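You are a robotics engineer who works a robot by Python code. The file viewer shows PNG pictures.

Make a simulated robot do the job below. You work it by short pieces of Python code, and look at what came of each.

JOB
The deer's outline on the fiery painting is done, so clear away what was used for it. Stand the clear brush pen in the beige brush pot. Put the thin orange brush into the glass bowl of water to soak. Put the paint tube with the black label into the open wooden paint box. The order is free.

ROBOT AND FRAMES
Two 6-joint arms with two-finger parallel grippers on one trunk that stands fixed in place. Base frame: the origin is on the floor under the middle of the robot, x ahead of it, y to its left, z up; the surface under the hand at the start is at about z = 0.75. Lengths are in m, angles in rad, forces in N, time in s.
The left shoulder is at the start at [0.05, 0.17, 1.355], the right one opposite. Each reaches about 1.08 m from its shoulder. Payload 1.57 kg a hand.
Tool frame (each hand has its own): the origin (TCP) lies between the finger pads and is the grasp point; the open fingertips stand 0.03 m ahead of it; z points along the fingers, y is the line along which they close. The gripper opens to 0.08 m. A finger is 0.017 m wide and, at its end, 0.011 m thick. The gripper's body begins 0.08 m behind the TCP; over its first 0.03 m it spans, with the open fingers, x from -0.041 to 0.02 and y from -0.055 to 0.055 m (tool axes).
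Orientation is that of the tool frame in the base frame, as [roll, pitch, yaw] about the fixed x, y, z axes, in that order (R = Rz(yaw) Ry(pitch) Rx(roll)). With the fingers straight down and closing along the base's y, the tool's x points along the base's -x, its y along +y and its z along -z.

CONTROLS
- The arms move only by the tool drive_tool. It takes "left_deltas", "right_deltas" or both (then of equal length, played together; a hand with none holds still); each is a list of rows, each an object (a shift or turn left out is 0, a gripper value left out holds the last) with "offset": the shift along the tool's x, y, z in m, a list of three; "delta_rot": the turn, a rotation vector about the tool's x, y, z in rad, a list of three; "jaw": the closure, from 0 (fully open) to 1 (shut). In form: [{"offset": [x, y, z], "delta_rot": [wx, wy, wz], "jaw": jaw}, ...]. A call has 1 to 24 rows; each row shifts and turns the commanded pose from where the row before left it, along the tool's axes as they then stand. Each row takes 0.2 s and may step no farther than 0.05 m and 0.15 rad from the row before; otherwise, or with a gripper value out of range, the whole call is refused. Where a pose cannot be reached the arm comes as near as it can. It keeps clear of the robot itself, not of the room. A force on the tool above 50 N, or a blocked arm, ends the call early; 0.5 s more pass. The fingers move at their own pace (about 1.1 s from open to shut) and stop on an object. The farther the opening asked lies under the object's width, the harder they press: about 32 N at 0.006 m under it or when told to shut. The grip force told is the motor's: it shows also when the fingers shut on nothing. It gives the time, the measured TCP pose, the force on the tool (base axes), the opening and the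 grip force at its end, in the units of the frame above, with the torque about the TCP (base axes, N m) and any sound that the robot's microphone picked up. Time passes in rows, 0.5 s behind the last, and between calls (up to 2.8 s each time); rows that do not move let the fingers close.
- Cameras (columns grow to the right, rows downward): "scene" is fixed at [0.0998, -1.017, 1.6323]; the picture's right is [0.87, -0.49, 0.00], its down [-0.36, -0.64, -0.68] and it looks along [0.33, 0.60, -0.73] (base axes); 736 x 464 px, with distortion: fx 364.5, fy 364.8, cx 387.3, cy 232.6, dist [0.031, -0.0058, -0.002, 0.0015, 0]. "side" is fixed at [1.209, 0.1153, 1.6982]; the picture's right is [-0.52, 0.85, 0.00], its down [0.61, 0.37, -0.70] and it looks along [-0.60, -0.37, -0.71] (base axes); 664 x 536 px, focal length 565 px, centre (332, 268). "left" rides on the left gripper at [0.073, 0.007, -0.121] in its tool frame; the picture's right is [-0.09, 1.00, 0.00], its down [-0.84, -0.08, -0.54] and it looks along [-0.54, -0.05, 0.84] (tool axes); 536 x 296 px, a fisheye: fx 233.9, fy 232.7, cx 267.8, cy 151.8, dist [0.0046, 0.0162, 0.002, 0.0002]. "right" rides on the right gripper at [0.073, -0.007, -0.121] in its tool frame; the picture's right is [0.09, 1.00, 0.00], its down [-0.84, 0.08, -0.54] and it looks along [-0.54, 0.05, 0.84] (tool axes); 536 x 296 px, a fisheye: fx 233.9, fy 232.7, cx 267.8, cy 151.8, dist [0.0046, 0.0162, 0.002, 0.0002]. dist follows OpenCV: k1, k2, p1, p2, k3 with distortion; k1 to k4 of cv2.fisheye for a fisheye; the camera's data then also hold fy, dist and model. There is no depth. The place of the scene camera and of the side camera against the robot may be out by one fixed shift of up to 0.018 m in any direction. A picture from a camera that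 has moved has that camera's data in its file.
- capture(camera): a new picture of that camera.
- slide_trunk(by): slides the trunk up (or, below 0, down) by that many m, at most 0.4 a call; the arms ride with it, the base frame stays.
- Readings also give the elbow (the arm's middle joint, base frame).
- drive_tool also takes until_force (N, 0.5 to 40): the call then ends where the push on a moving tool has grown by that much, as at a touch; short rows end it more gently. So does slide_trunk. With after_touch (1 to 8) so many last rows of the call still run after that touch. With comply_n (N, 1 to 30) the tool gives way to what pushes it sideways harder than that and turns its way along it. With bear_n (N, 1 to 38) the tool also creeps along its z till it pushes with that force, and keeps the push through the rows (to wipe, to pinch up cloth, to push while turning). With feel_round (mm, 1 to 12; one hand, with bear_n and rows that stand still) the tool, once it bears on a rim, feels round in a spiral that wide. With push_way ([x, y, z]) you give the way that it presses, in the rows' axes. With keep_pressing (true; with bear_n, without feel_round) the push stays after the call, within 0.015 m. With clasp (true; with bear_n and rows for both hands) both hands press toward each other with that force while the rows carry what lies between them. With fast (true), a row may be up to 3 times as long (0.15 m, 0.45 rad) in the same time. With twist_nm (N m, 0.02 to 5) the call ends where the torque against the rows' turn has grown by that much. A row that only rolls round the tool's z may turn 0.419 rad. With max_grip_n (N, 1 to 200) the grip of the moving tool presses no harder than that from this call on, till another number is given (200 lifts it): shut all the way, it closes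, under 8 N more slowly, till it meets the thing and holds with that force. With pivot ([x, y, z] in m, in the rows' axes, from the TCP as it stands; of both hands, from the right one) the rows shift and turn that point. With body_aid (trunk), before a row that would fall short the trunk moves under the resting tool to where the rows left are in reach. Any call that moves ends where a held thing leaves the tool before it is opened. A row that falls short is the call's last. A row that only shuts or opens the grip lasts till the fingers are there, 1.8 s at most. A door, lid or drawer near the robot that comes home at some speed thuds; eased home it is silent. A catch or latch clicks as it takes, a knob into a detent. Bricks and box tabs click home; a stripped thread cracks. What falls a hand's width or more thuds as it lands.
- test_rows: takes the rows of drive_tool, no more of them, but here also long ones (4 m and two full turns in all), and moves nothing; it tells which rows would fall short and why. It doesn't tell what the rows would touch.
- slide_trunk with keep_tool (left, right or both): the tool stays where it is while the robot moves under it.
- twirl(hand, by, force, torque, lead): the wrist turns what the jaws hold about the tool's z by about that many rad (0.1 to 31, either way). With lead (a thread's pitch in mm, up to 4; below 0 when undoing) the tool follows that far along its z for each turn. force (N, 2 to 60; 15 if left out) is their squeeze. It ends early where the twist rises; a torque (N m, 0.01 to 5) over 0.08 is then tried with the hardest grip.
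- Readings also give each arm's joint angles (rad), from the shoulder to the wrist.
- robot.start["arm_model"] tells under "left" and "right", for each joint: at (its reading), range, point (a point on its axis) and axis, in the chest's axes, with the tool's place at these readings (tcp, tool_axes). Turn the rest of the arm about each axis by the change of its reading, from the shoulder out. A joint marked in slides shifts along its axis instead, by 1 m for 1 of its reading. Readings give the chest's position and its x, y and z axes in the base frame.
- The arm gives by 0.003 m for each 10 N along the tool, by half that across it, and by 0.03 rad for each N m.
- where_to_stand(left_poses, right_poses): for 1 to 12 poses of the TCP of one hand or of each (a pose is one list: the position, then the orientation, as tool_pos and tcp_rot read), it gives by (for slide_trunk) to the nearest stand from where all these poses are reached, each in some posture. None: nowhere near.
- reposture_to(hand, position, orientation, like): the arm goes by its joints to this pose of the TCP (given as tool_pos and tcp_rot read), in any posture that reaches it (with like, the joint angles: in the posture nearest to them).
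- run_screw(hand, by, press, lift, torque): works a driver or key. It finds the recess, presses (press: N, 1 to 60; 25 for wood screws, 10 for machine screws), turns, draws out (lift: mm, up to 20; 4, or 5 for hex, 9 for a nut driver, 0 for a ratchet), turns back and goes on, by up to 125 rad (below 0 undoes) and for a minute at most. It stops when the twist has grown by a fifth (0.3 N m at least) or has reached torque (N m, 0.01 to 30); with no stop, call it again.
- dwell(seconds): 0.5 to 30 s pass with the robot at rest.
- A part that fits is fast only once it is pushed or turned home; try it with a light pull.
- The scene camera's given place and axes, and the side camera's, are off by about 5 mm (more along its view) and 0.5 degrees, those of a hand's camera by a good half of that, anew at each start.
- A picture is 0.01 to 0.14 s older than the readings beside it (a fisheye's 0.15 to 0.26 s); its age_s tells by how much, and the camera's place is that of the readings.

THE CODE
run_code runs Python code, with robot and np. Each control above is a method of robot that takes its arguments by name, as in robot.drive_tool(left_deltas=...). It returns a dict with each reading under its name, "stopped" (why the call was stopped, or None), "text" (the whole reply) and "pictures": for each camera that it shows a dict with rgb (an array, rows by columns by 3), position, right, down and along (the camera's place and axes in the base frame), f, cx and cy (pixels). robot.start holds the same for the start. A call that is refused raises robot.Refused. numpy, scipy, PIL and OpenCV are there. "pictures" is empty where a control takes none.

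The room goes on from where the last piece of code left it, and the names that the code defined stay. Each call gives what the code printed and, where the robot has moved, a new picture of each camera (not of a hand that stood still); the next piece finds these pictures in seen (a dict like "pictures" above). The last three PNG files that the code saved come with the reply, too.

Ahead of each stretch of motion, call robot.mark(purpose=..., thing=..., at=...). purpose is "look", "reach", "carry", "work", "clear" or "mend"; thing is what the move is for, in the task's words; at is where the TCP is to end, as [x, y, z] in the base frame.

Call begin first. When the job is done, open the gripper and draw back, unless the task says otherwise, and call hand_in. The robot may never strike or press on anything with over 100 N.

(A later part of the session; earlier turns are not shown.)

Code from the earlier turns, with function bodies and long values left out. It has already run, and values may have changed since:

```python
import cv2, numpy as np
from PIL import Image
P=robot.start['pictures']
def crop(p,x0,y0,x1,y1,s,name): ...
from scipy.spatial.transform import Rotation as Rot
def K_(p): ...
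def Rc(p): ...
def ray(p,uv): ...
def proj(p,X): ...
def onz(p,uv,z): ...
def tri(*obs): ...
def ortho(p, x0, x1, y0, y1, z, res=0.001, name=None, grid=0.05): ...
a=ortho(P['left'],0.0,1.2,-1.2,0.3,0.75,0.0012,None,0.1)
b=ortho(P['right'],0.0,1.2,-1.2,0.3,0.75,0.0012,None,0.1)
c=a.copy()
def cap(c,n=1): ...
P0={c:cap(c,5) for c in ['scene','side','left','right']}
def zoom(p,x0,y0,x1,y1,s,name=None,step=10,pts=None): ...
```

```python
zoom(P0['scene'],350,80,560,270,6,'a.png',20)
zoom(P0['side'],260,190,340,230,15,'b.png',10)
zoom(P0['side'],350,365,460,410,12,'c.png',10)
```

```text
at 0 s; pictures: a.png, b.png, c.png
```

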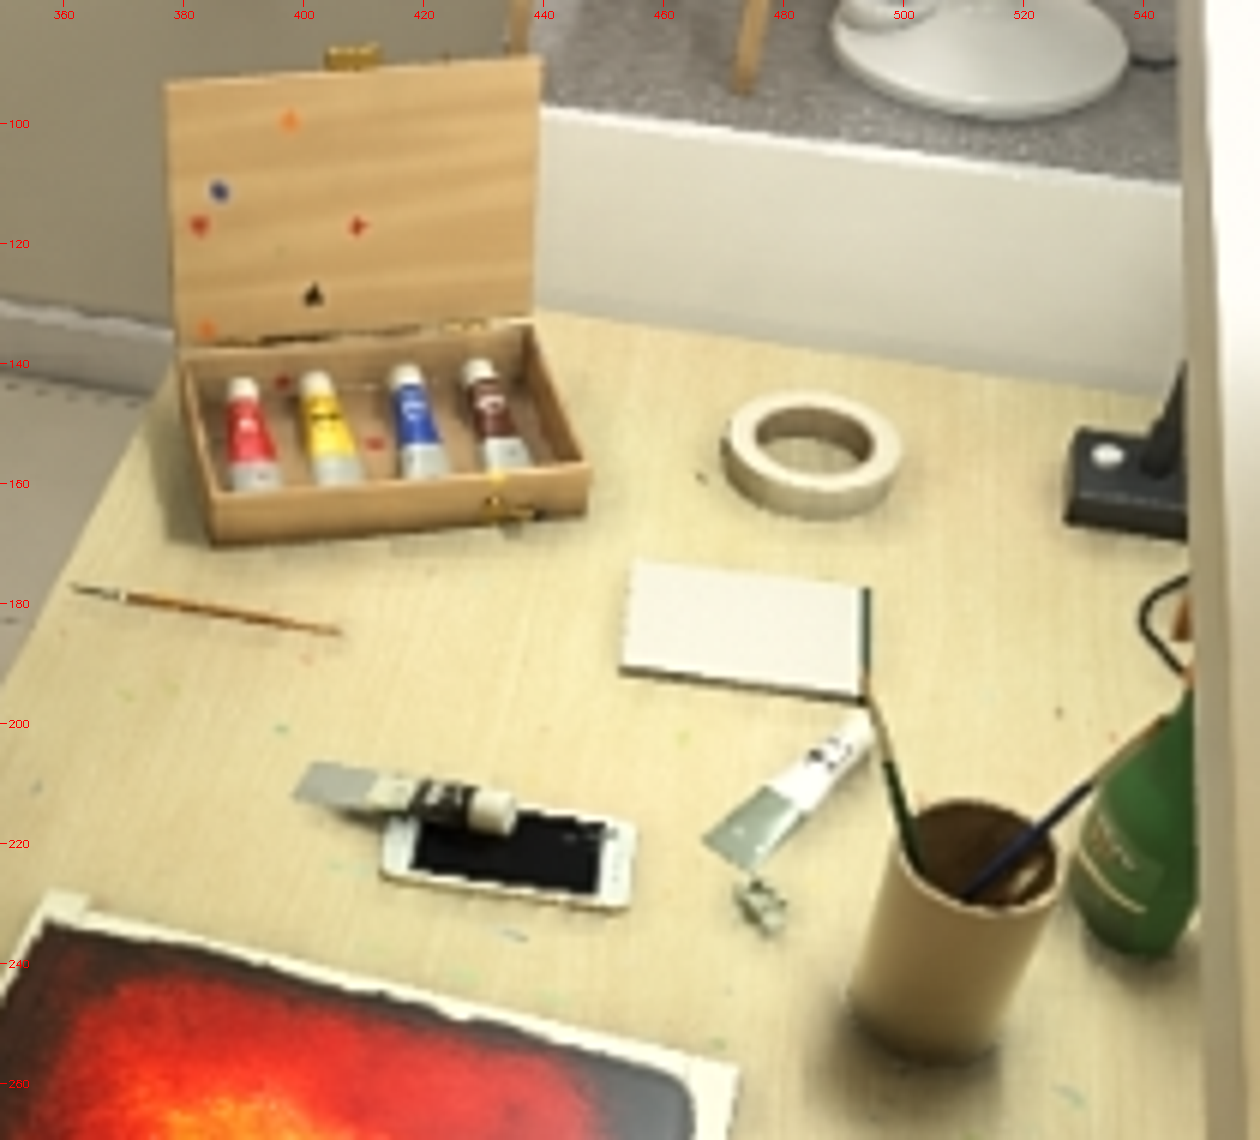

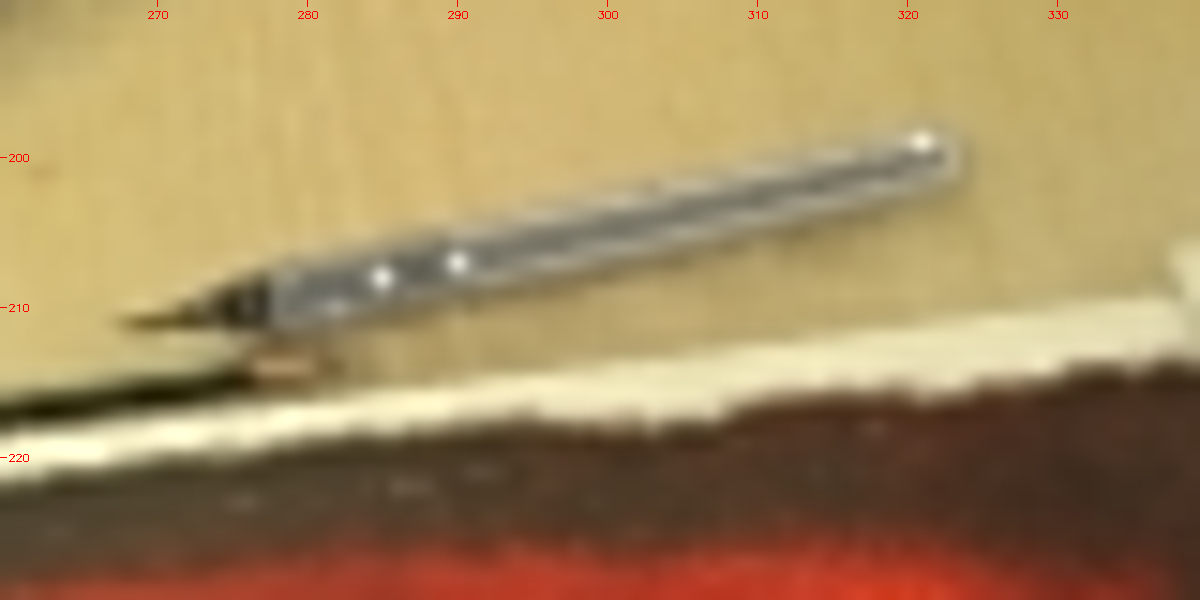

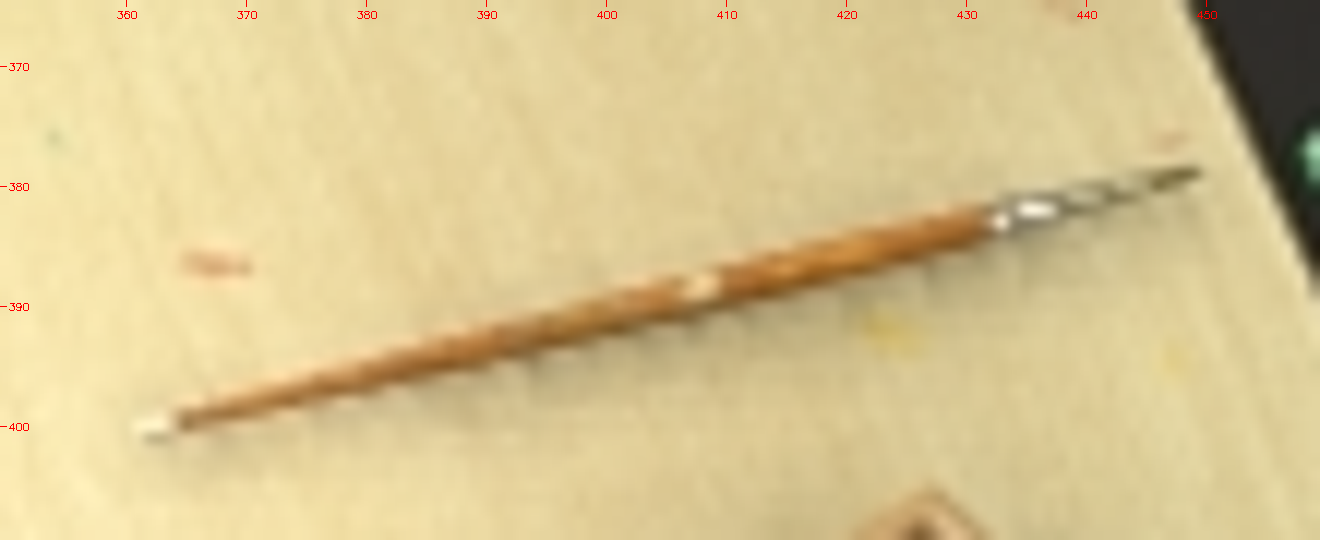

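```python
from scipy.optimize import least_squares
CR={'SA':('side',180,340,3.6),'SB':('side',160,140,5.5),'SC':('side',60,240,4.5),'R':('right',140,0,4.5),'L':('left',0,0,4.5),'CA':('scene',350,80,6),'CB':('scene',300,290,6)}
def px(k,u,v):
    c,x0,y0,s=CR[k];return c,(x0+u/s-.5,y0+v/s-.5)
D={
't_red':dict(SB=(688,266),R=(561,285),CB=(318,424)),
'gspot':dict(SB=(471,187),R=(297,291),CB=(485,690)),
'pc1':dict(SB=(1028,361),R=(948,313),CB=(112,82)),
'pc2':dict(SB=(220,474),R=(378,713),CB=(936,303)),
'pc3':dict(SB=(245,942),R=(662,972),CA=(739,1068),L=(140,328)),
'pc4':dict(SB=(1186,819),R=(1152,712),CA=(50,891)),
't_green':dict(SA=(640,71),L=(474,53),CA=(282,728)),
't_dash':dict(SA=(677,169),L=(563,109),CA=(307,659)),
'n1':dict(SA=(344,295),L=(485,429),CA=(620,665)),
'n2':dict(SA=(397,483),L=(624,513),CA=(635,560)),
'n3':dict(SA=(89,578),L=(562,690),CA=(871,588)),
'n4':dict(SA=(55,374),L=(433,613),CA=(868,697)),
'box1':dict(SA=(892,237),L=(745,50),CA=(211,495)),
'box2':dict(SA=(498,530),L=(695,529),CA=(591,464)),
'box3':dict(SA=(1144,493),L=(1110,118),CA=(180,352)),
'box4':dict(L=(992,602),CA=(535,323)),
'splash':dict(SA=(830,562),L=(908,330),CA=(375,443)),
'lid1':dict(SA=(1338,405),L=(1241,185),CA=(166,85)),
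'lid2':dict(L=(1050,848),CA=(542,57)),
'tail1':dict(SC=(1270,451),L=(393,42),CA=(292,795)),
'tail2':dict(SC=(1274,511),L=(428,75),CA=(314,762)),
'wt1':dict(SC=(705,581),L=(288,425),CA=(750,872),R=(781,1047)),
'wt2':dict(SC=(776,600),L=(313,403),CA=(702,840),R=(822,1045)),
't_d1':dict(SB=(149,560),R=(385,773),CB=(1028,254)),
't_d2':dict(SC=(367,604),CA=(1059,712)),
't_yg':dict(SC=(849,752),CA=(684,737),L=(411,443)),
't_d3':dict(L=(760,649),CA=(702,478)),
'pen_end':dict(SB=(903,331),R=(815,308),CB=(184,196)),
'pen_j':dict(SB=(648,384),R=(622,475),CB=(467,234)),
'pen_tip':dict(SB=(597,393),R=(593,507),CB=(535,241)),
'br_end':dict(SA=(654,219),L=(587,163),CA=(343,633)),
'br_tip':dict(SA=(971,142),CA=(72,585)),
'br_j':dict(SA=(908,156),CA=(126,597)),
'blue_tip':dict(SC=(205,315),L=(40,713)),
'blue_j':dict(SC=(297,352),L=(73,645),CA=(1093,781)),
'green_j':dict(SC=(524,247),CA=(888,762)),
'bb':dict(SB=(497,291),R=(425,418),CB=(547,463)),
't_e1':dict(SB=(1108,249),R=(951,93)),
't_e2':dict(SB=(1166,356),R=(1050,236)),
'led':dict(SA=(1016,137),R=(1155,258)),
}
OBS={n:[px(k,*uv) for k,uv in d.items()] for n,d in D.items()}
def adj(p,dp,dr):
    q=dict(p);R=Rot.from_rotvec(dr).as_matrix()@Rc(p)
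    q['position']=np.array(p['position'])+dp;q['right'],q['down'],q['along']=R.T;return q
def adjl(p,dp,dr):  # local (camera-frame) correction
    q=dict(p);R0=Rc(p);R=R0@Rot.from_rotvec(dr).as_matrix()
    q['position']=np.array(p['position'])+R0@dp;q['right'],q['down'],q['along']=R.T;return q
CN=['scene','side','left','right']
def BA(OBS,PIC,extra=None,verbose=True):
    names=list(OBS)
    X0=np.array([tri(*[(PIC[c],uv) for c,uv in OBS[n]])[0] for n in names])
    def cams(x):
        C={}
        for k,p in PIC.items():
            b=[i for i,c in enumerate(CN) if k.startswith(c)][0]
            q=adjl(p,x[6*b:6*b+3],x[6*b+3:6*b+6])
            if b<2:q['position']=q['position']+x[24:27]
            C[k]=q
        return C
    def res(x):
        C=cams(x);X=x[28:].reshape(-1,3);r=[]
        for n,Xi in zip(names,X):
            for c,uv in OBS[n]: r+=list((proj(C[c],Xi)-uv)/0.5)
            if n.startswith('t_'): r.append((Xi[2]-x[27])/0.0005)
        for b in range(4):
            r+=list(x[6*b:6*b+3]/(0.005 if b<2 else 0.002));r+=list(x[6*b+3:6*b+6]/(0.007 if b<2 else 0.004))
        r+=list(x[24:27]/0.01);r.append((x[27]-0.75)/0.01)
        if extra: r+=extra(C,x)
        return np.array(r)
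    x0=np.r_[np.zeros(27),0.75,X0.ravel()]
    s=least_squares(res,x0,loss='soft_l1',f_scale=2,x_scale=0.01)
    x=s.x;C=cams(x);X=dict(zip(names,x[28:].reshape(-1,3)))
    if verbose:
        print(x[:24].reshape(4,6).round(4),x[24:28].round(4))
        for n in names: print(n,X[n].round(4),[round(float(np.linalg.norm(proj(C[c],X[n])-uv)),1) for c,uv in OBS[n]])
    return x,C,X
xb,C0,X=BA(OBS,P0)
```

```text
[[ 0.0062  0.0024  0.0028  0.0005 -0.0021  0.0054]
 [ 0.0025 -0.0018 -0.0011  0.0025  0.0029  0.0011]
 [-0.0003  0.0002  0.0009  0.0009  0.0023  0.0011]
 [ 0.0006 -0.0004 -0.0014 -0.0022  0.0005 -0.001 ]] [ 0.0153 -0.0027 -0.0063  0.7514]
t_red [ 0.2306 -0.643   0.7514] [0.1, 0.1, 0.1]
gspot [ 0.2401 -0.7693  0.7576] [0.3, 0.3, 0.3]
pc1 [ 0.2173 -0.4553  0.7609] [0.1, 0.1, 0.1]
pc2 [ 0.48   -0.7278  0.7609] [0.3, 0.1, 0.3]
pc3 [ 0.6884 -0.5346  0.7581] [0.7, 0.5, 0.2, 0.7]
pc4 [ 0.4378 -0.251   0.7599] [0.1, 0.1, 0.3]
t_green [ 0.6207 -0.1922  0.7514] [0.1, 0.0, 0.1]
t_dash [ 0.6663 -0.1439  0.7514] [0.2, 0.2, 0.3]
n1 [ 0.8243 -0.2503  0.7564] [0.3, 0.4, 0.3]
n2 [ 0.8919 -0.1714  0.7562] [0.0, 0.1, 0.2]
n3 [ 1.0033 -0.2673  0.7558] [0.1, 0.3, 0.0]
n4 [ 0.9344 -0.3475  0.7571] [0.2, 0.3, 0.5]
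box1 [ 0.6688 -0.0206  0.7924] [0.1, 0.0, 0.2]
box2 [ 0.8972 -0.1099  0.7878] [0.2, 0.5, 0.5]
box3 [0.7291 0.1337 0.7908] [0.2, 0.2, 0.2]
box4 [0.9573 0.0438 0.7899] [0.4, 0.8]
splash [0.8181 0.0208 0.756 ] [0.3, 0.4, 0.2]
lid1 [0.7476 0.1818 0.9567] [0.3, 0.2, 0.6]
lid2 [0.9792 0.0908 0.9553] [0.1, 0.2]
tail1 [ 0.5961 -0.2443  0.7521] [0.3, 0.2, 0.2]
tail2 [ 0.6223 -0.226   0.7502] [0.1, 0.2, 0.0]
wt1 [ 0.7872 -0.4221  0.7491] [0.2, 0.6, 0.2, 0.5]
wt2 [ 0.7792 -0.389   0.7503] [0.3, 0.4, 0.2, 0.2]
t_d1 [ 0.5326 -0.7256  0.7512] [0.6, 0.2, 0.4]
t_d2 [ 0.8769 -0.5393  0.7519] [0.8, 39.2]
t_yg [ 0.8228 -0.3147  0.7513] [0.3, 0.4, 0.2]
t_d3 [ 0.9907 -0.1149  0.7513] [0.2, 0.5]
pen_end [ 0.2248 -0.5213  0.7564] [0.3, 0.8, 0.7]
pen_j [ 0.3232 -0.6023  0.7585] [0.5, 0.9, 0.4]
pen_tip [ 0.3435 -0.6173  0.7593] [0.5, 0.4, 1.3]
br_end [ 0.6984 -0.1381  0.7505] [0.7, 0.3, 0.8]
br_tip [ 0.5703 -0.0142  0.7556] [0.0, 0.0]
br_j [ 0.5953 -0.04    0.754 ] [0.0, 0.0]
blue_tip [ 0.8772 -0.5654  0.9338] [0.2, 0.4]
blue_j [ 0.8538 -0.5541  0.8942] [0.3, 0.4, 0.7]
green_j [ 0.7695 -0.5046  0.9065] [0.0, 0.0]
bb [ 0.3026 -0.7052  0.7574] [0.3, 0.4, 0.2]
t_e1 [ 0.1103 -0.4713  0.7515] [0.2, 0.1]
t_e2 [ 0.1695 -0.4061  0.7515] [0.1, 0.1]
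led [ 0.2027 -0.0518  0.262 ] [0.1, 0.1]
at 0 s; pictures: none, as the robot has not moved
```

```python
del OBS['t_d2']
xb,C0,X=BA(OBS,P0,verbose=False);print(xb[24:28])
def fitcirc(obs,x0):
    def res(x):
        r=[]
        for c,uv in obs:
            q=onz(C0[c],uv,x[2]);r.append(np.hypot(*(q[:2]-x[:2]))-x[3])
        return r
    s=least_squares(res,x0);return s.x.round(4),np.abs(s.fun).max().round(4)
pot=[px('SC',*u) for u in [(328,345),(430,260),(516,320),(410,406),(480,378),(350,390),(360,287),(490,279)]]+[px('CA',*u) for u in [(965,797),(1061,865),(1000,914),(897,845),(930,893),(1030,818),(1045,900)]]
print('pot',fitcirc(pot,[.8,-.53,.87,.04]))
bowl=[px('SB',*u) for u in [(66,243),(213,144),(361,215),(215,320),(120,300),(320,280),(120,172),(310,162)]]+[px('CB',*u) for u in [(683,535),(850,365),(1055,570),(890,742),(740,680),(990,425),(735,415),(1010,690)]]+[px('R',*u) for u in [(85,570),(200,461),(339,600),(120,490)]]
print('bowl',fitcirc(bowl,[.38,-.8,.8,.07]))
water=[px('CB',*u) for u in [(705,570),(850,416),(1019,590),(880,732)]]+[px('SB',*u) for u in [(230,201),(150,213),(300,212)]]
print('water',fitcirc(water,[.38,-.8,.78,.06]))
print('bottom',onz(C0['scene'],px('CB',853,590)[1],0.756),onz(C0['scene'],px('CB',922,590)[1],0.756))
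def T(**d): return tri(*[(C0[px(k,*uv)[0]],px(k,*uv)[1]) for k,uv in d.items()])
print('tube cap end',T(SC=(988,462),L=(283,250),CA=(515,815)))
print('tube cap/label',T(SC=(1043,465),L=(300,217),CA=(472,806)))
print('tube label end',T(SC=(1120,470),L=(338,163),CA=(412,797)))
print('tube grey',T(SC=(1176,476),L=(365,122),CA=(372,791)))
print('spray top',T(SC=(120,500),L=(130,860)),T(SC=(62,355),L=(52,815)))
print('phone',T(SC=(828,455),L=(247,312),CA=(632,908)),T(SC=(858,574),L=(317,352),CA=(636,822)),T(SC=(1110,386),L=(293,104),CA=(382,872)))
zoom(P0['side'],0,0,260,260,4,'a.png',20)
zoom(P0['scene'],480,0,736,464,2.4,'b.png',20)
zoom(P0['side'],236,315,356,375,11,'c.png',10)
```

```text
[ 0.01420839 -0.0014225  -0.00491125  0.75094132]
pot (array([ 0.8049, -0.5438,  0.8636,  0.0395]), np.float64(0.0017))
bowl (array([ 0.3824, -0.8077,  0.8059,  0.0683]), np.float64(0.0034))
water (array([ 0.3842, -0.8082,  0.7817,  0.0587]), np.float64(0.0039))
bottom [ 0.3830767  -0.80651438  0.756     ] [ 0.40638256 -0.81949141  0.756     ]
tube cap end (array([ 0.6843, -0.3415,  0.777 ]), [0.0014, 0.0023, 0.0014])
tube cap/label (array([ 0.6703, -0.3215,  0.7741]), [0.002, 0.0032, 0.0021])
tube label end (array([ 0.6497, -0.2923,  0.7652]), [0.0002, 0.0016, 0.0016])
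tube grey (array([ 0.6349, -0.2714,  0.7588]), [0.0005, 0.0003, 0.0003])
spray top (array([ 0.9686, -0.4965,  0.9675]), [0.0003, 0.0003]) (array([ 0.9337, -0.5672,  0.9665]), [0.0002, 0.0002])
phone (array([ 0.7098, -0.4159,  0.7572]), [0.0021, 0.0012, 0.0012]) (array([ 0.752 , -0.3641,  0.7565]), [0.0008, 0.001, 0.0004]) (array([ 0.6062, -0.3266,  0.7564]), [0.0004, 0.0006, 0.0006])
at 0 s; pictures: a.png, b.png, c.png
```

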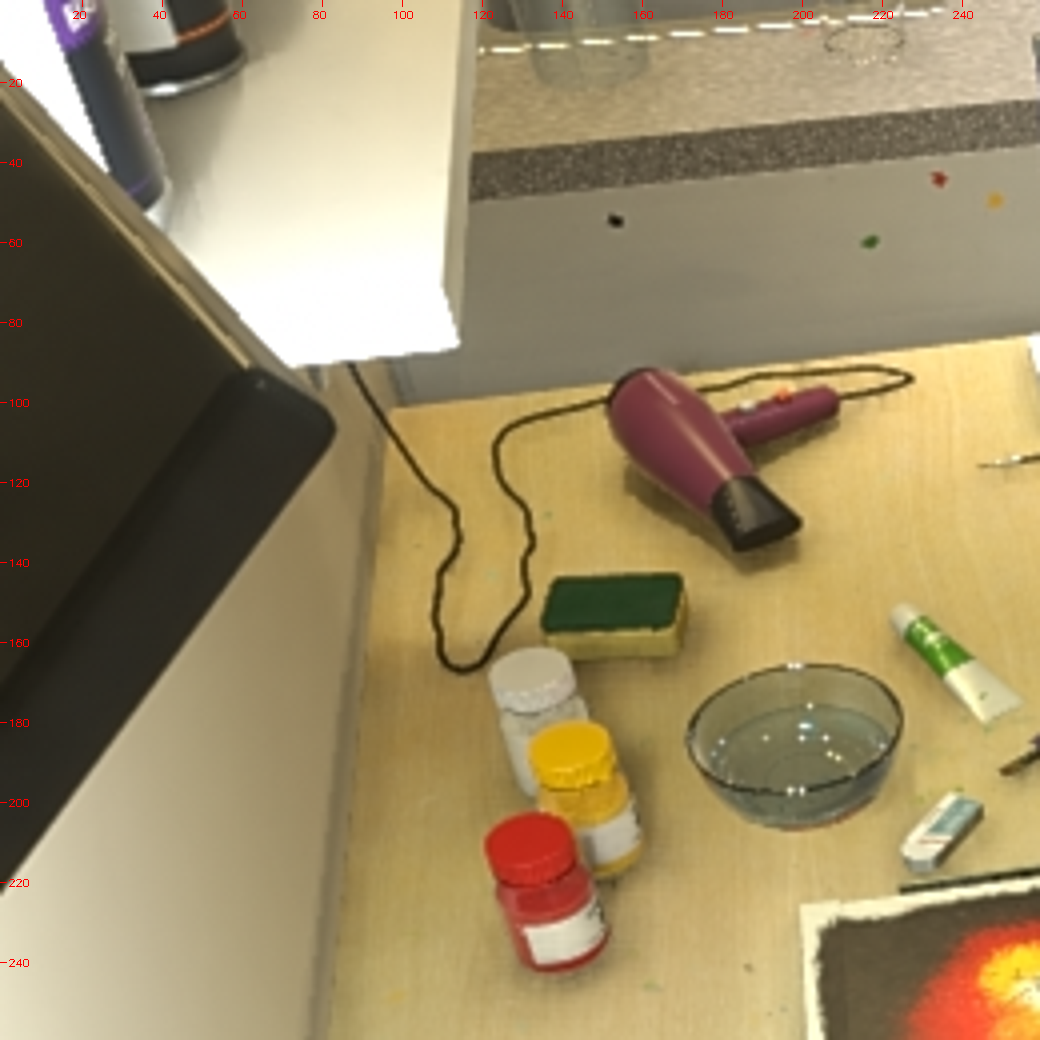

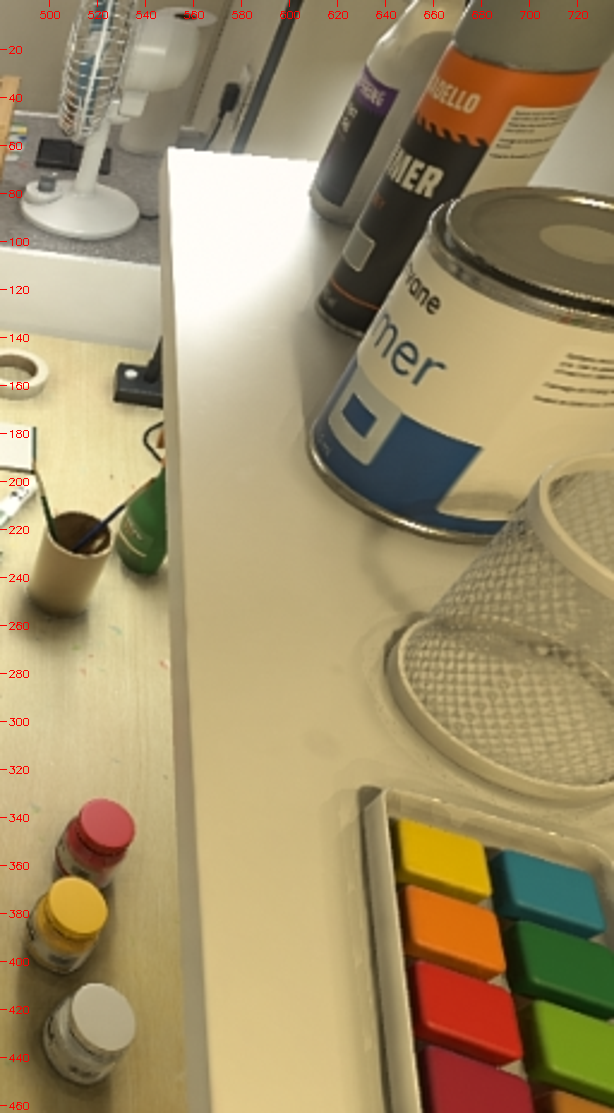

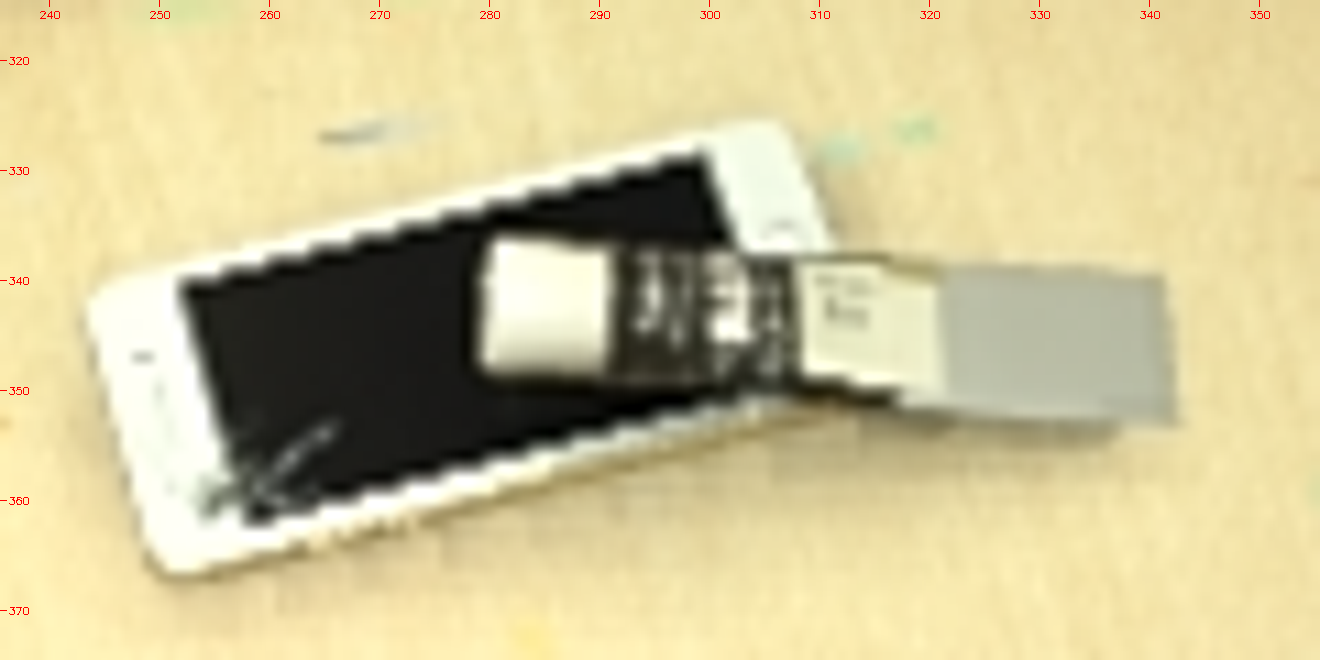

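```python
print('shelf corner',tri((C0['side'],(110.5,70)),(C0['scene'],(549.5,61))))
print('red tip',tri((C0['side'],px('SC',350,120)[1]),(C0['scene'],px('CA',1022,885)[1])))
print('red j',T(SC=(373,226),L=(20,550)))
print('green tip',T(SC=(556,168),CA=(866,665)))
ortho(C0['side'],0.55,1.0,-0.2,0.2,0.762,0.0005,'a.png',0.05)
a=zoom(P0['scene'],230,110,380,310,5,None,20);b=zoom(P0['scene'],485,180,555,260,12.5,None,10)
Image.fromarray(np.hstack([a,b[:1000]])).save('b.png')
ortho(C0['left'],0.55,1.0,-0.2,0.2,0.762,0.0005,'c.png',0.05)
```

```text
shelf corner (array([ 0.7441, -0.5406,  1.3288]), [0.0008, 0.0008])
red tip (array([ 0.76  , -0.6057,  0.9205]), [0.0031, 0.0031])
red j (array([ 0.7847, -0.5837,  0.8855]), [0.0021, 0.0021])
green tip (array([ 0.7605, -0.4838,  0.9574]), [0.0003, 0.0003])
at 0 s; pictures: a.png, b.png, c.png
```

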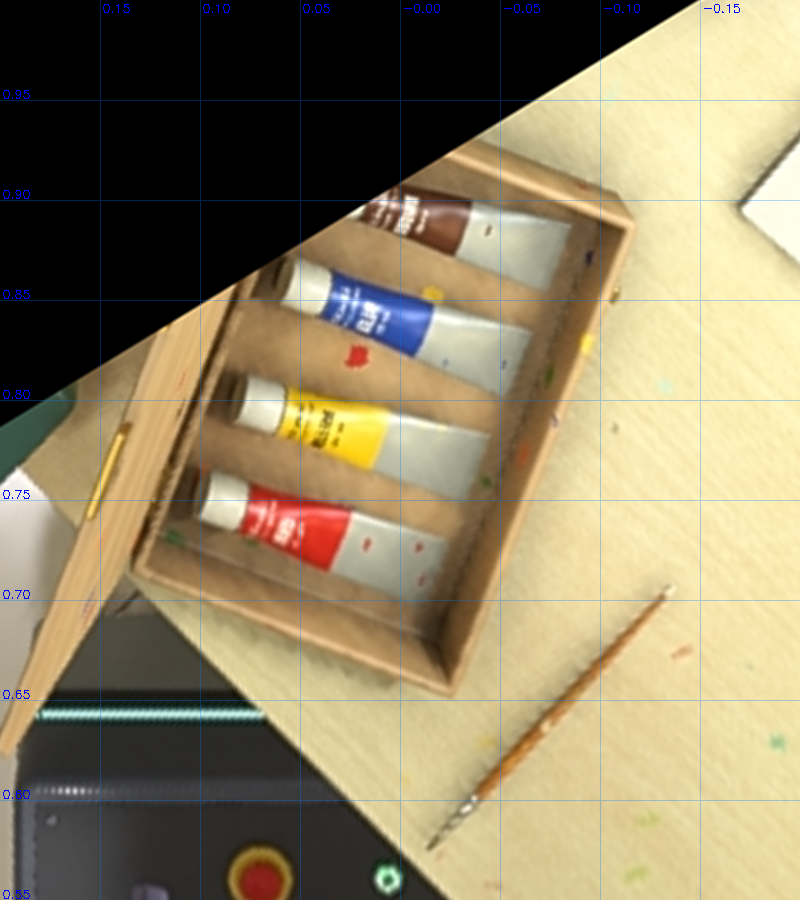

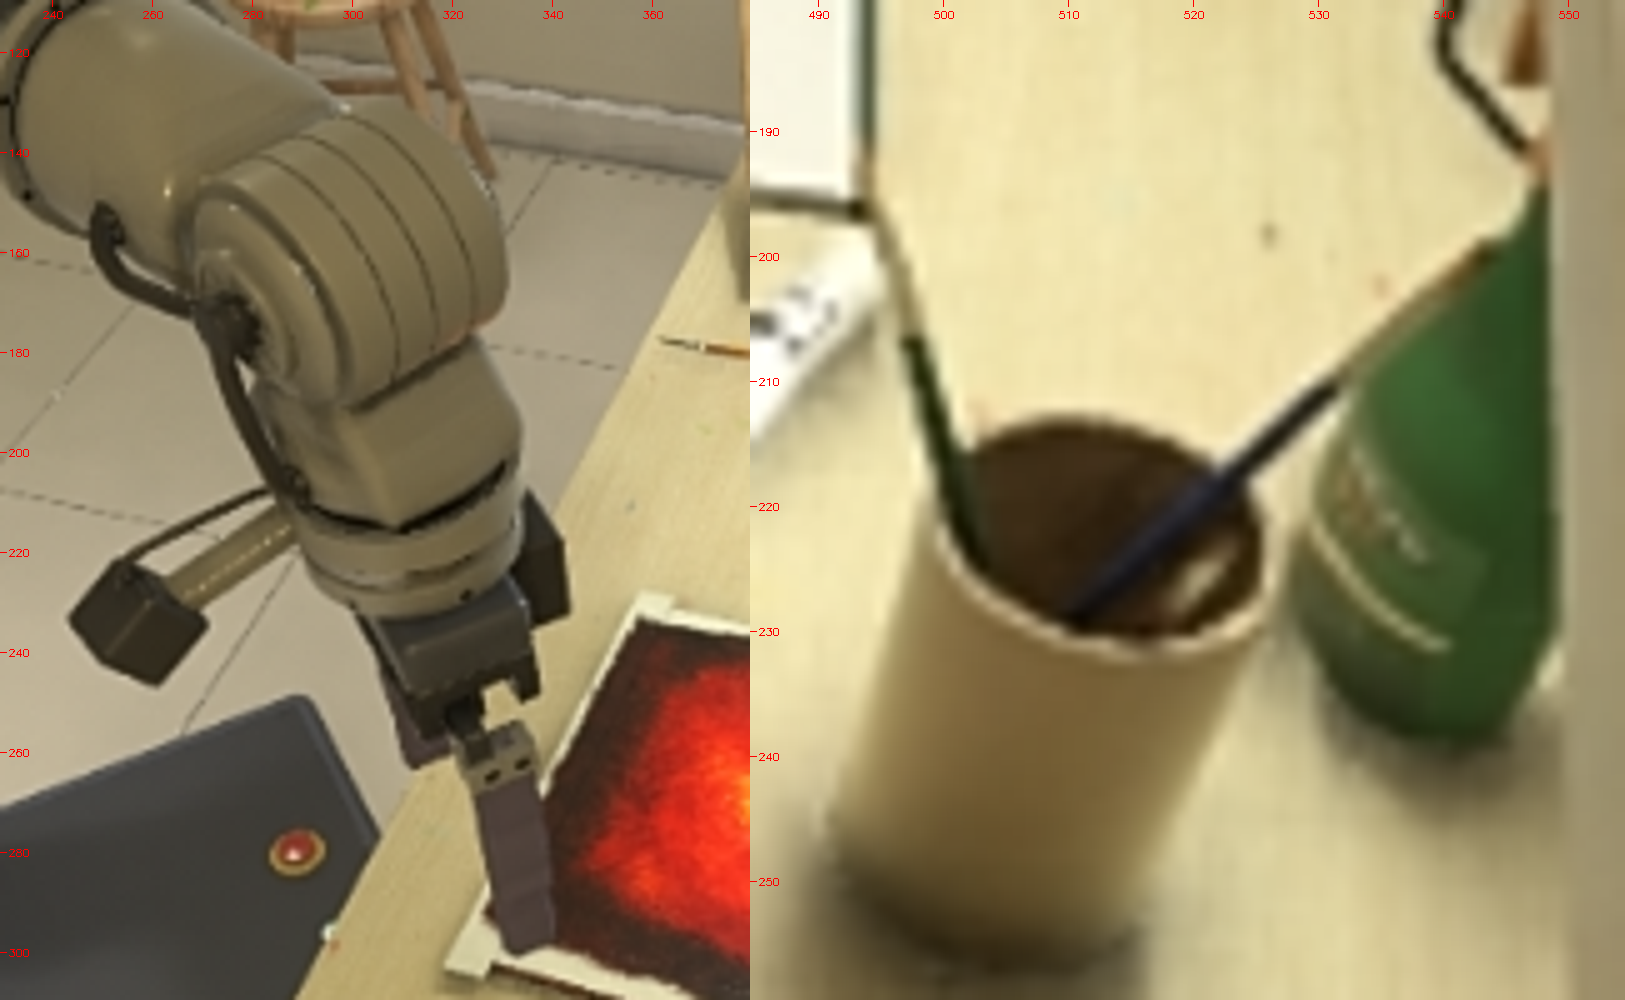

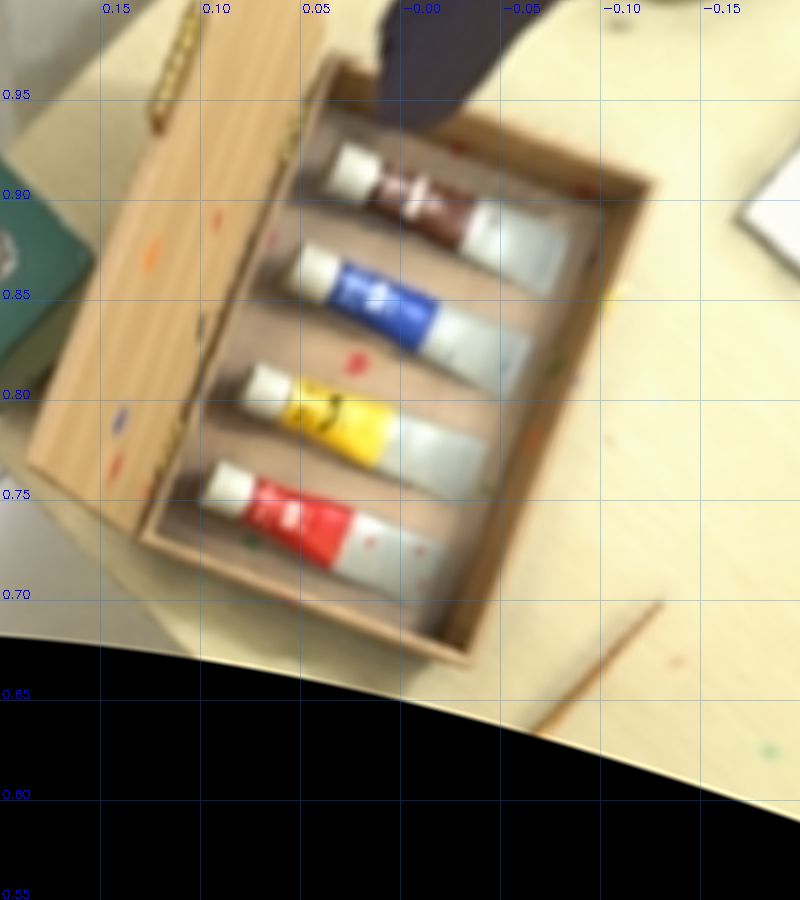

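```python
S=C0['side'];Cs=C0['scene']
for uv in [(523,222),(522,223.5),(520,226)]: print('red tip',uv,tri((S,px('SC',350,120)[1]),(Cs,uv)))
for uv in [(518,228),(517,229.5)]:print('red j',tri((S,px('SC',373,226)[1]),(Cs,uv),(C0['left'],px('L',20,550)[1])))
def plane(p,a,b):
    n=np.cross(ray(p,a),ray(p,b));n/=np.linalg.norm(n);return n,n@p['position']
def line(pl,zs=(0.76,0.81,0.8636,0.89,0.93)):
    A=np.array([n for n,d in pl]);b=np.array([d for n,d in pl])
    return np.array([np.r_[np.linalg.lstsq(A[:,:2],b-A[:,2]*z,rcond=None)[0],z] for z in zs])
POT=np.array([0.8049,-0.5438,0])
Lg=line([plane(S,px('SC',524,247)[1],px('SC',455,378)[1]),plane(Cs,(497.3,206.5),(502.5,224))]);print('green',(Lg-POT).round(4))
Lb=line([plane(S,px('SC',205,315)[1],px('SC',398,391)[1]),plane(Cs,(544,199),(510.5,228.5)),plane(C0['left'],px('L',40,713)[1],px('L',103,585)[1])]);print('blue',(Lb-POT).round(4))
Lr=line([plane(S,px('SC',350,120)[1],px('SC',408,388)[1]),plane(Cs,(523,222),(518,228)),plane(C0['left'],px('L',20,550)[1],px('L',95,540)[1])]);print('red',(Lr-POT).round(4))
a=ortho(C0['right'],0.18,0.42,-0.70,-0.46,0.756,0.0004,None,0.05);b=ortho(Cs,0.18,0.42,-0.70,-0.46,0.756,0.0004,None,0.05)
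Image.fromarray(np.hstack([a,b])).save('a.png')
# chest outline at candidate heights
zoom(P0['side'],430,0,664,330,3,'b.png',20)
zoom(P0['scene'],0,0,300,300,3.3,'c.png',20)

SH={'right':np.array([0.0497,-0.1697]),'left':np.array([0.0497,0.1703])}
RD=np.diag([-1.,1,-1])
def Rz(a): return Rot.from_rotvec([0,0,a]).as_matrix()
def Rx(a): return Rot.from_rotvec([a,0,0]).as_matrix()
def Ry(a): return Rot.from_rotvec([0,a,0]).as_matrix()
def rpy2R(r): return Rot.from_euler('xyz',r).as_matrix()
def mkR(z,x):
    z=np.array(z,float);z/=np.linalg.norm(z);x=np.array(x,float);x=x-z*(x@z);x/=np.linalg.norm(x);return np.array([x,np.cross(z,x),z]).T
def wrist(p,R): return np.array(p)-0.22*R[:,2]
def ik(p,R,hand='right'):
    w=wrist(p,R);v=w[:2]-SH[hand];az=np.arctan2(v[1],v[0]);M=Rz(-az)@R;z=M[:,2]
    j6=-np.arccos(np.clip(z[0],-1,1));j5=np.arctan2(z[1],-z[2])
    B=Rx(j5)@Ry(-j6-np.pi/2)@RD;N=B.T@M;j7=np.arctan2(N[1,0],N[0,0])
    return np.array([az,np.linalg.norm(v),j5,j6,j7,w[2]])
def fk(q,hand='right'):
    R=Rz(q[0])@Rx(q[2])@Ry(-q[3]-np.pi/2)@RD@Rz(q[4]);w=np.r_[SH[hand]+q[1]*np.array([np.cos(q[0]),np.sin(q[0])]),q[5]]
    return w+0.22*R[:,2],R
st=robot.start
print(ik(st['right_tool_pos'],rpy2R(st['right_tcp_rot'])),ik(st['left_tool_pos'],rpy2R(st['left_tcp_rot']),'left'))
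```

```text
red tip (523, 222) (array([ 0.768 , -0.5998,  0.9304]), [0.0006, 0.0006])
red tip (522, 223.5) (array([ 0.7656, -0.6015,  0.9274]), [0.0006, 0.0006])
red tip (520, 226) (array([ 0.7612, -0.6042,  0.9223]), [0.0029, 0.0029])
red j (array([ 0.784 , -0.5837,  0.8849]), [0.0022, 0.0014, 0.0023])
red j (array([ 0.7826, -0.5853,  0.8827]), [0.0023, 0.0038, 0.0036])
green [[-0.0017 -0.0334  0.76  ]
 [-0.0129 -0.0088  0.81  ]
 [-0.025   0.0176  0.8636]
 [-0.0309  0.0306  0.89  ]
 [-0.0399  0.0503  0.93  ]]
blue [[-3.010e-02  1.950e-02  7.600e-01]
 [-8.000e-04  8.000e-03  8.100e-01]
 [ 3.070e-02 -4.300e-03  8.636e-01]
 [ 4.620e-02 -1.030e-02  8.900e-01]
 [ 6.960e-02 -1.950e-02  9.300e-01]]
red [[ 0.0341  0.0137  0.76  ]
 [ 0.0128 -0.0071  0.81  ]
 [-0.0101 -0.0294  0.8636]
 [-0.0214 -0.0404  0.89  ]
 [-0.0385 -0.0571  0.93  ]]
[-1.24891096e+00  4.93115715e-01  1.29095342e-04 -1.57118268e+00
 -1.24831828e+00  1.35389998e+00] [-1.97541002e-03  7.44021529e-01 -5.94036075e-04 -1.57179551e+00
 -1.38334953e-03  1.35329985e+00]
at 0 s; pictures: a.png, b.png, c.png
```

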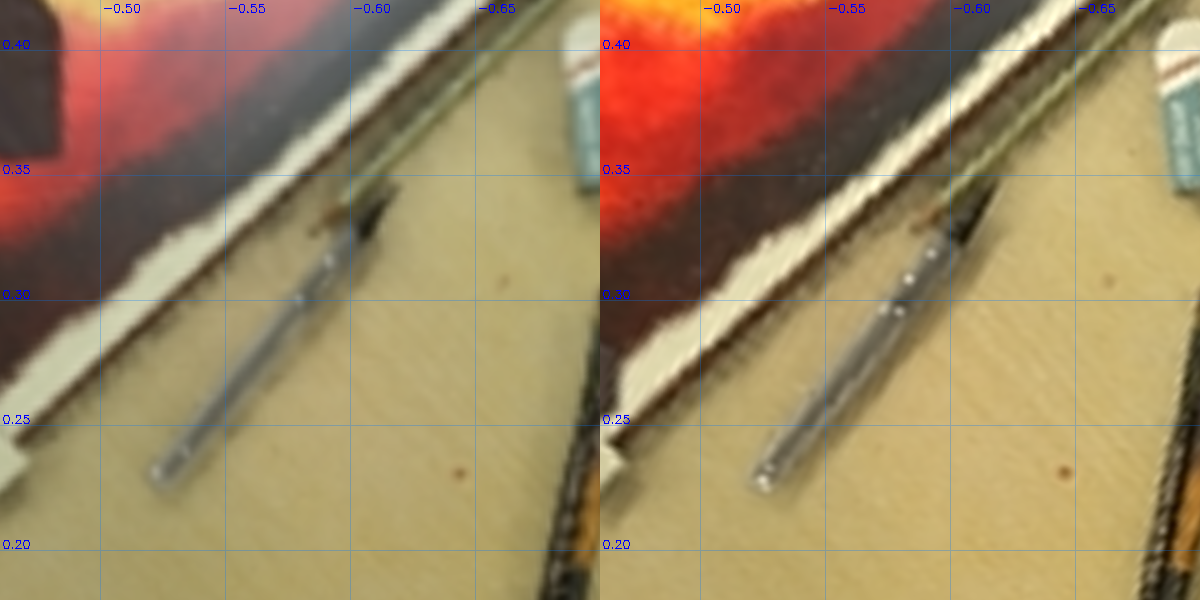

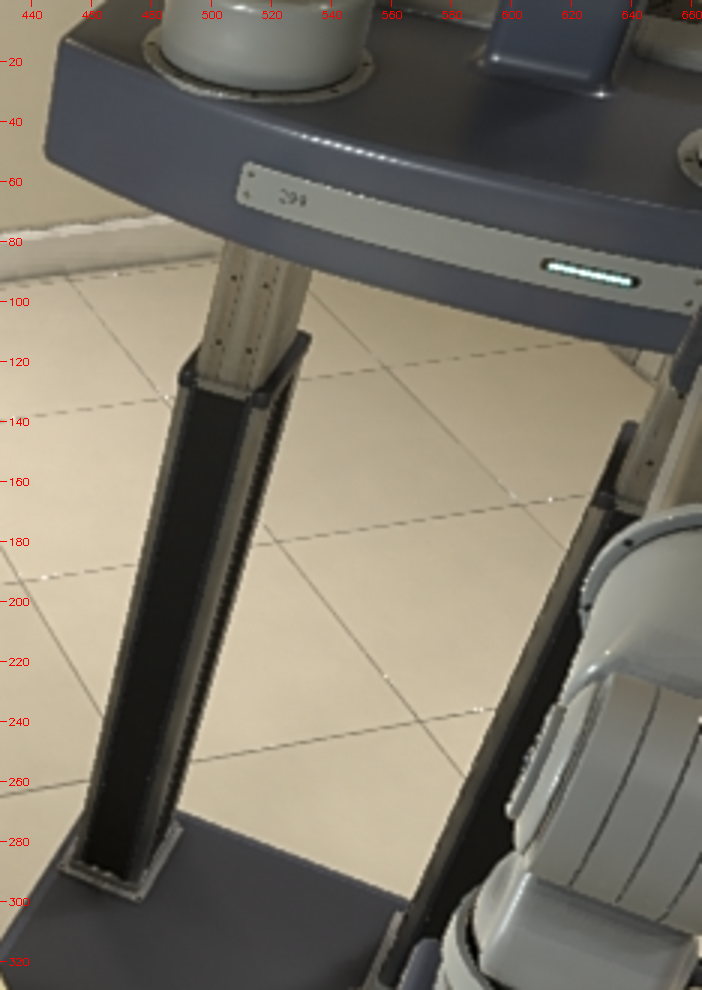

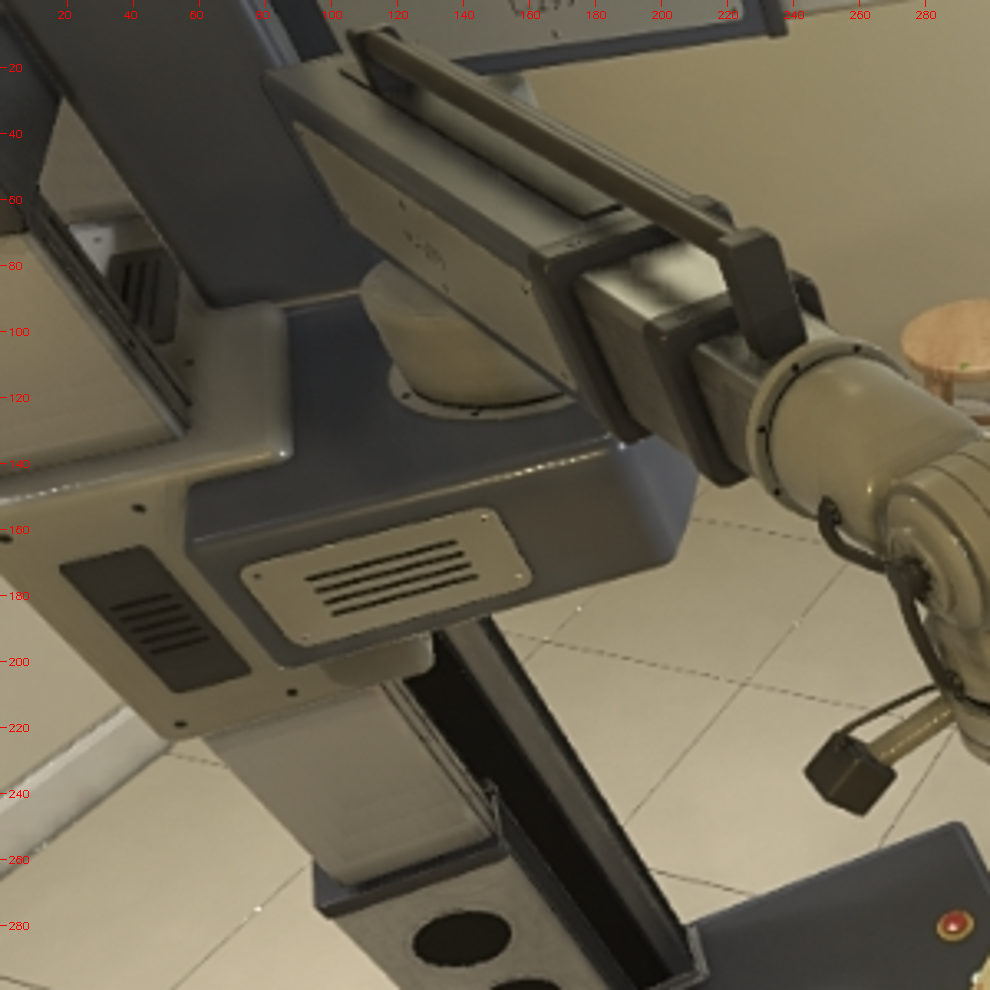

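```python
print('chest corner',tri((S,(444.5,51.5)),(Cs,(204,169))))
e=onz(S,[(400,265),(450,367),(345,150)],0.751);print('edge',e.round(3))
last=robot.start
def pose(h='right',r=None):
    r=r or last;return np.array(r[h+'_tool_pos'],float),rpy2R(r[h+'_tcp_rot'])
def ease(n):
    t=np.arange(1,n+1)/n
    if n<4: return t
    a=0.25;v=1/(1-a)
    return np.where(t<a,v*t*t/(2*a),np.where(t>1-a,1-v*(1-t)**2/(2*a),v*(t-a/2)))
def torows(p,R,poses,jaw=None):
    rows=[]
    for i,(p2,R2) in enumerate(poses):
        r={'offset':(R.T@(p2-p)).tolist(),'delta_rot':Rot.from_matrix(R.T@R2).as_rotvec().tolist()}
        if jaw is not None: r['jaw']=float(jaw)
        rows.append(r);p,R=p2,R2
    return rows
def okrows(rows,ms=0.045,mr=0.14): return all(np.linalg.norm(r['offset'])<=ms and np.linalg.norm(r['delta_rot'])<=mr for r in rows)
def jpath(hand,pg,Rg,n=None,jaw=None,ms=0.045,mr=0.14,via=None):
    p,R=pose(hand);q0=ik(p,R,hand);q1=ik(pg,Rg,hand);q1[5]=q0[5]
    for m in ([n] if n else range(1,60)):
        poses=[fk(q0+(q1-q0)*s+(0 if via is None else np.array(via)*4*s*(1-s)),hand) for s in ease(m)]
        rows=torows(p,R,poses,jaw)
        if okrows(rows,ms,mr): break
    return rows,poses,q1
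def show(r):
    global last;last=r
    print('t',r['t'],'stopped',r['stopped'],'| R',r['right_tool_pos'],r['right_tcp_rot'],'F',r['right_wrist_force'],'gap',r['right_finger_gap'],'grip',r['right_gripper_force'],'H',r['chest position'][2],'q',r['right_joint angles'])
    return r
ZT=0.751
pen_end=np.array([0.2248,-0.5213,0.7565]);pen_tip=np.array([0.3445,-0.6180,0.7565])
d=(pen_tip-pen_end);Lpen=np.linalg.norm(d);d/=Lpen;print(Lpen,d)
t=np.radians(10)
Rpen=mkR(-np.cos(t)*np.array([0,0,1])-np.sin(t)*d,-d)
G=pen_tip-0.052*d
tipc=np.r_[G[:2],ZT+0.0025]
Ppen=tipc-0.03*Rpen[:,2];print(Ppen,ik(Ppen,Rpen))
rowsR,_,q=jpath('right',Ppen,Rpen,n=10,jaw=0.67)
pl,Rl=fk([0.17,0.43,0,-np.pi/2,0,1.3533],'left')
rowsL,_,_=jpath('left',pl,Rl,n=10)
print(okrows(rowsR),okrows(rowsL),pl)
print(robot.test_rows(left_deltas=rowsL,right_deltas=rowsR)['text'])
```

```text
chest corner (array([ 0.0878, -0.297 ,  1.1581]), [0.0011, 0.0011])
edge [[ 0.335 -0.24   0.751]
 [ 0.541 -0.025  0.751]
 [-0.012 -0.596  0.751]]
0.15387975825299438 [ 0.77788009 -0.62841274  0.        ]
[ 0.30810256 -0.58859622  0.78304423] [-0.99405215  0.52837124 -0.05449805 -1.73668486 -0.31907293  0.99970194]
True True [0.47350145 0.24304841 1.1333    ]
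every row is in reach
at 0 s; pictures: scene, side
```

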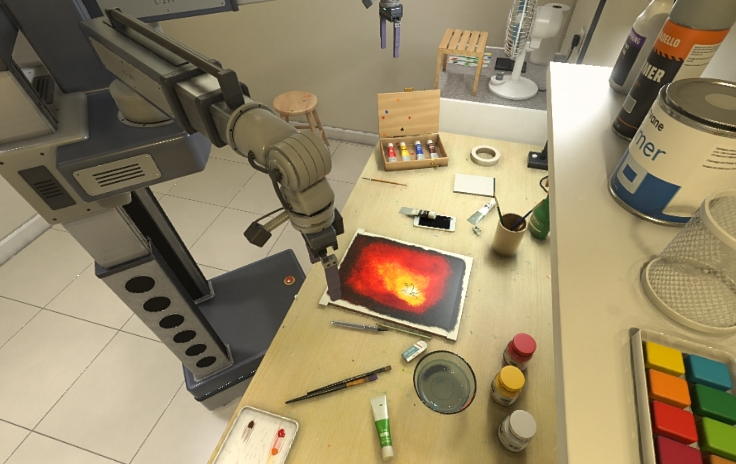

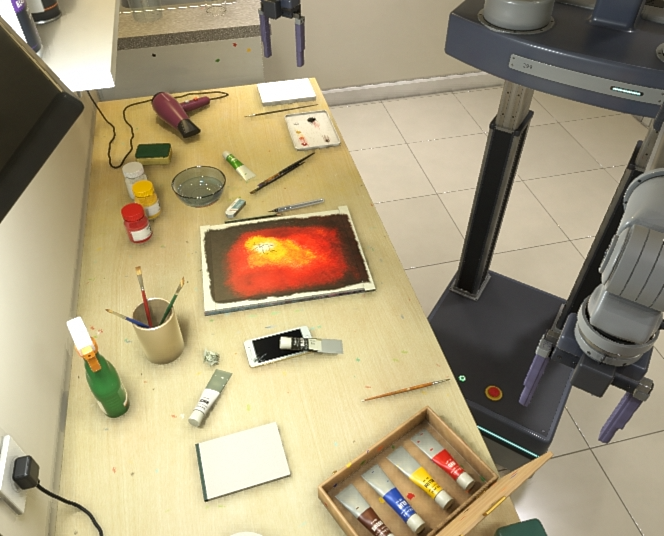

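```python
robot.mark(purpose='reach',thing='clear brush pen',at=Ppen.tolist())
show(robot.drive_tool(left_deltas=rowsL,right_deltas=rowsR))
print(last['left_tool_pos'])
show(robot.slide_trunk(by=float(Ppen[2]+0.04-last['right_tool_pos'][2])))
def CC(p,c):
    b=CN.index(c);q=adjl(p,xb[6*b:6*b+3],xb[6*b+3:6*b+6])
    if b<2:q['position']=q['position']+xb[24:27]
    return q
P1={c:cap(c,3) for c in ['right','side','scene']}
h=CC(P1['right'],'right')
p,R=pose()
tips=[p+R@np.array([a,b*last['right_finger_gap']/2,0.03]) for a in(-.0085,.0085) for b in (-1,1)]
zoom(h,140,0,400,220,5,'a.png',20,pts=proj(h,tips+[pen_end,pen_tip,G]))
ortho(h,0.18,0.42,-0.70,-0.46,0.7565,0.0003,'b.png',0.05)
```

```text
t 2.6 stopped None | R [0.3069, -0.5878, 1.1373] [-3.139, -0.175, 2.461] F [0.7, 0.8, -0.2] gap 0.026 grip 0.0 H 1.3548 q [0.993, 0.0, 0.073, 0.052, -0.056, -1.735, -0.319]
[0.4736, 0.2426, 1.1348]
t 6.8 stopped None | R [0.3078, -0.5871, 0.8231] [-3.139, -0.175, 2.461] F [0.0, 0.0, -0.1] gap 0.026 grip 0.1 H 1.041 q [0.993, 0.0, 0.073, 0.052, -0.056, -1.735, -0.319]
at 7 s; pictures: scene, right, left, side, a.png, b.png
```

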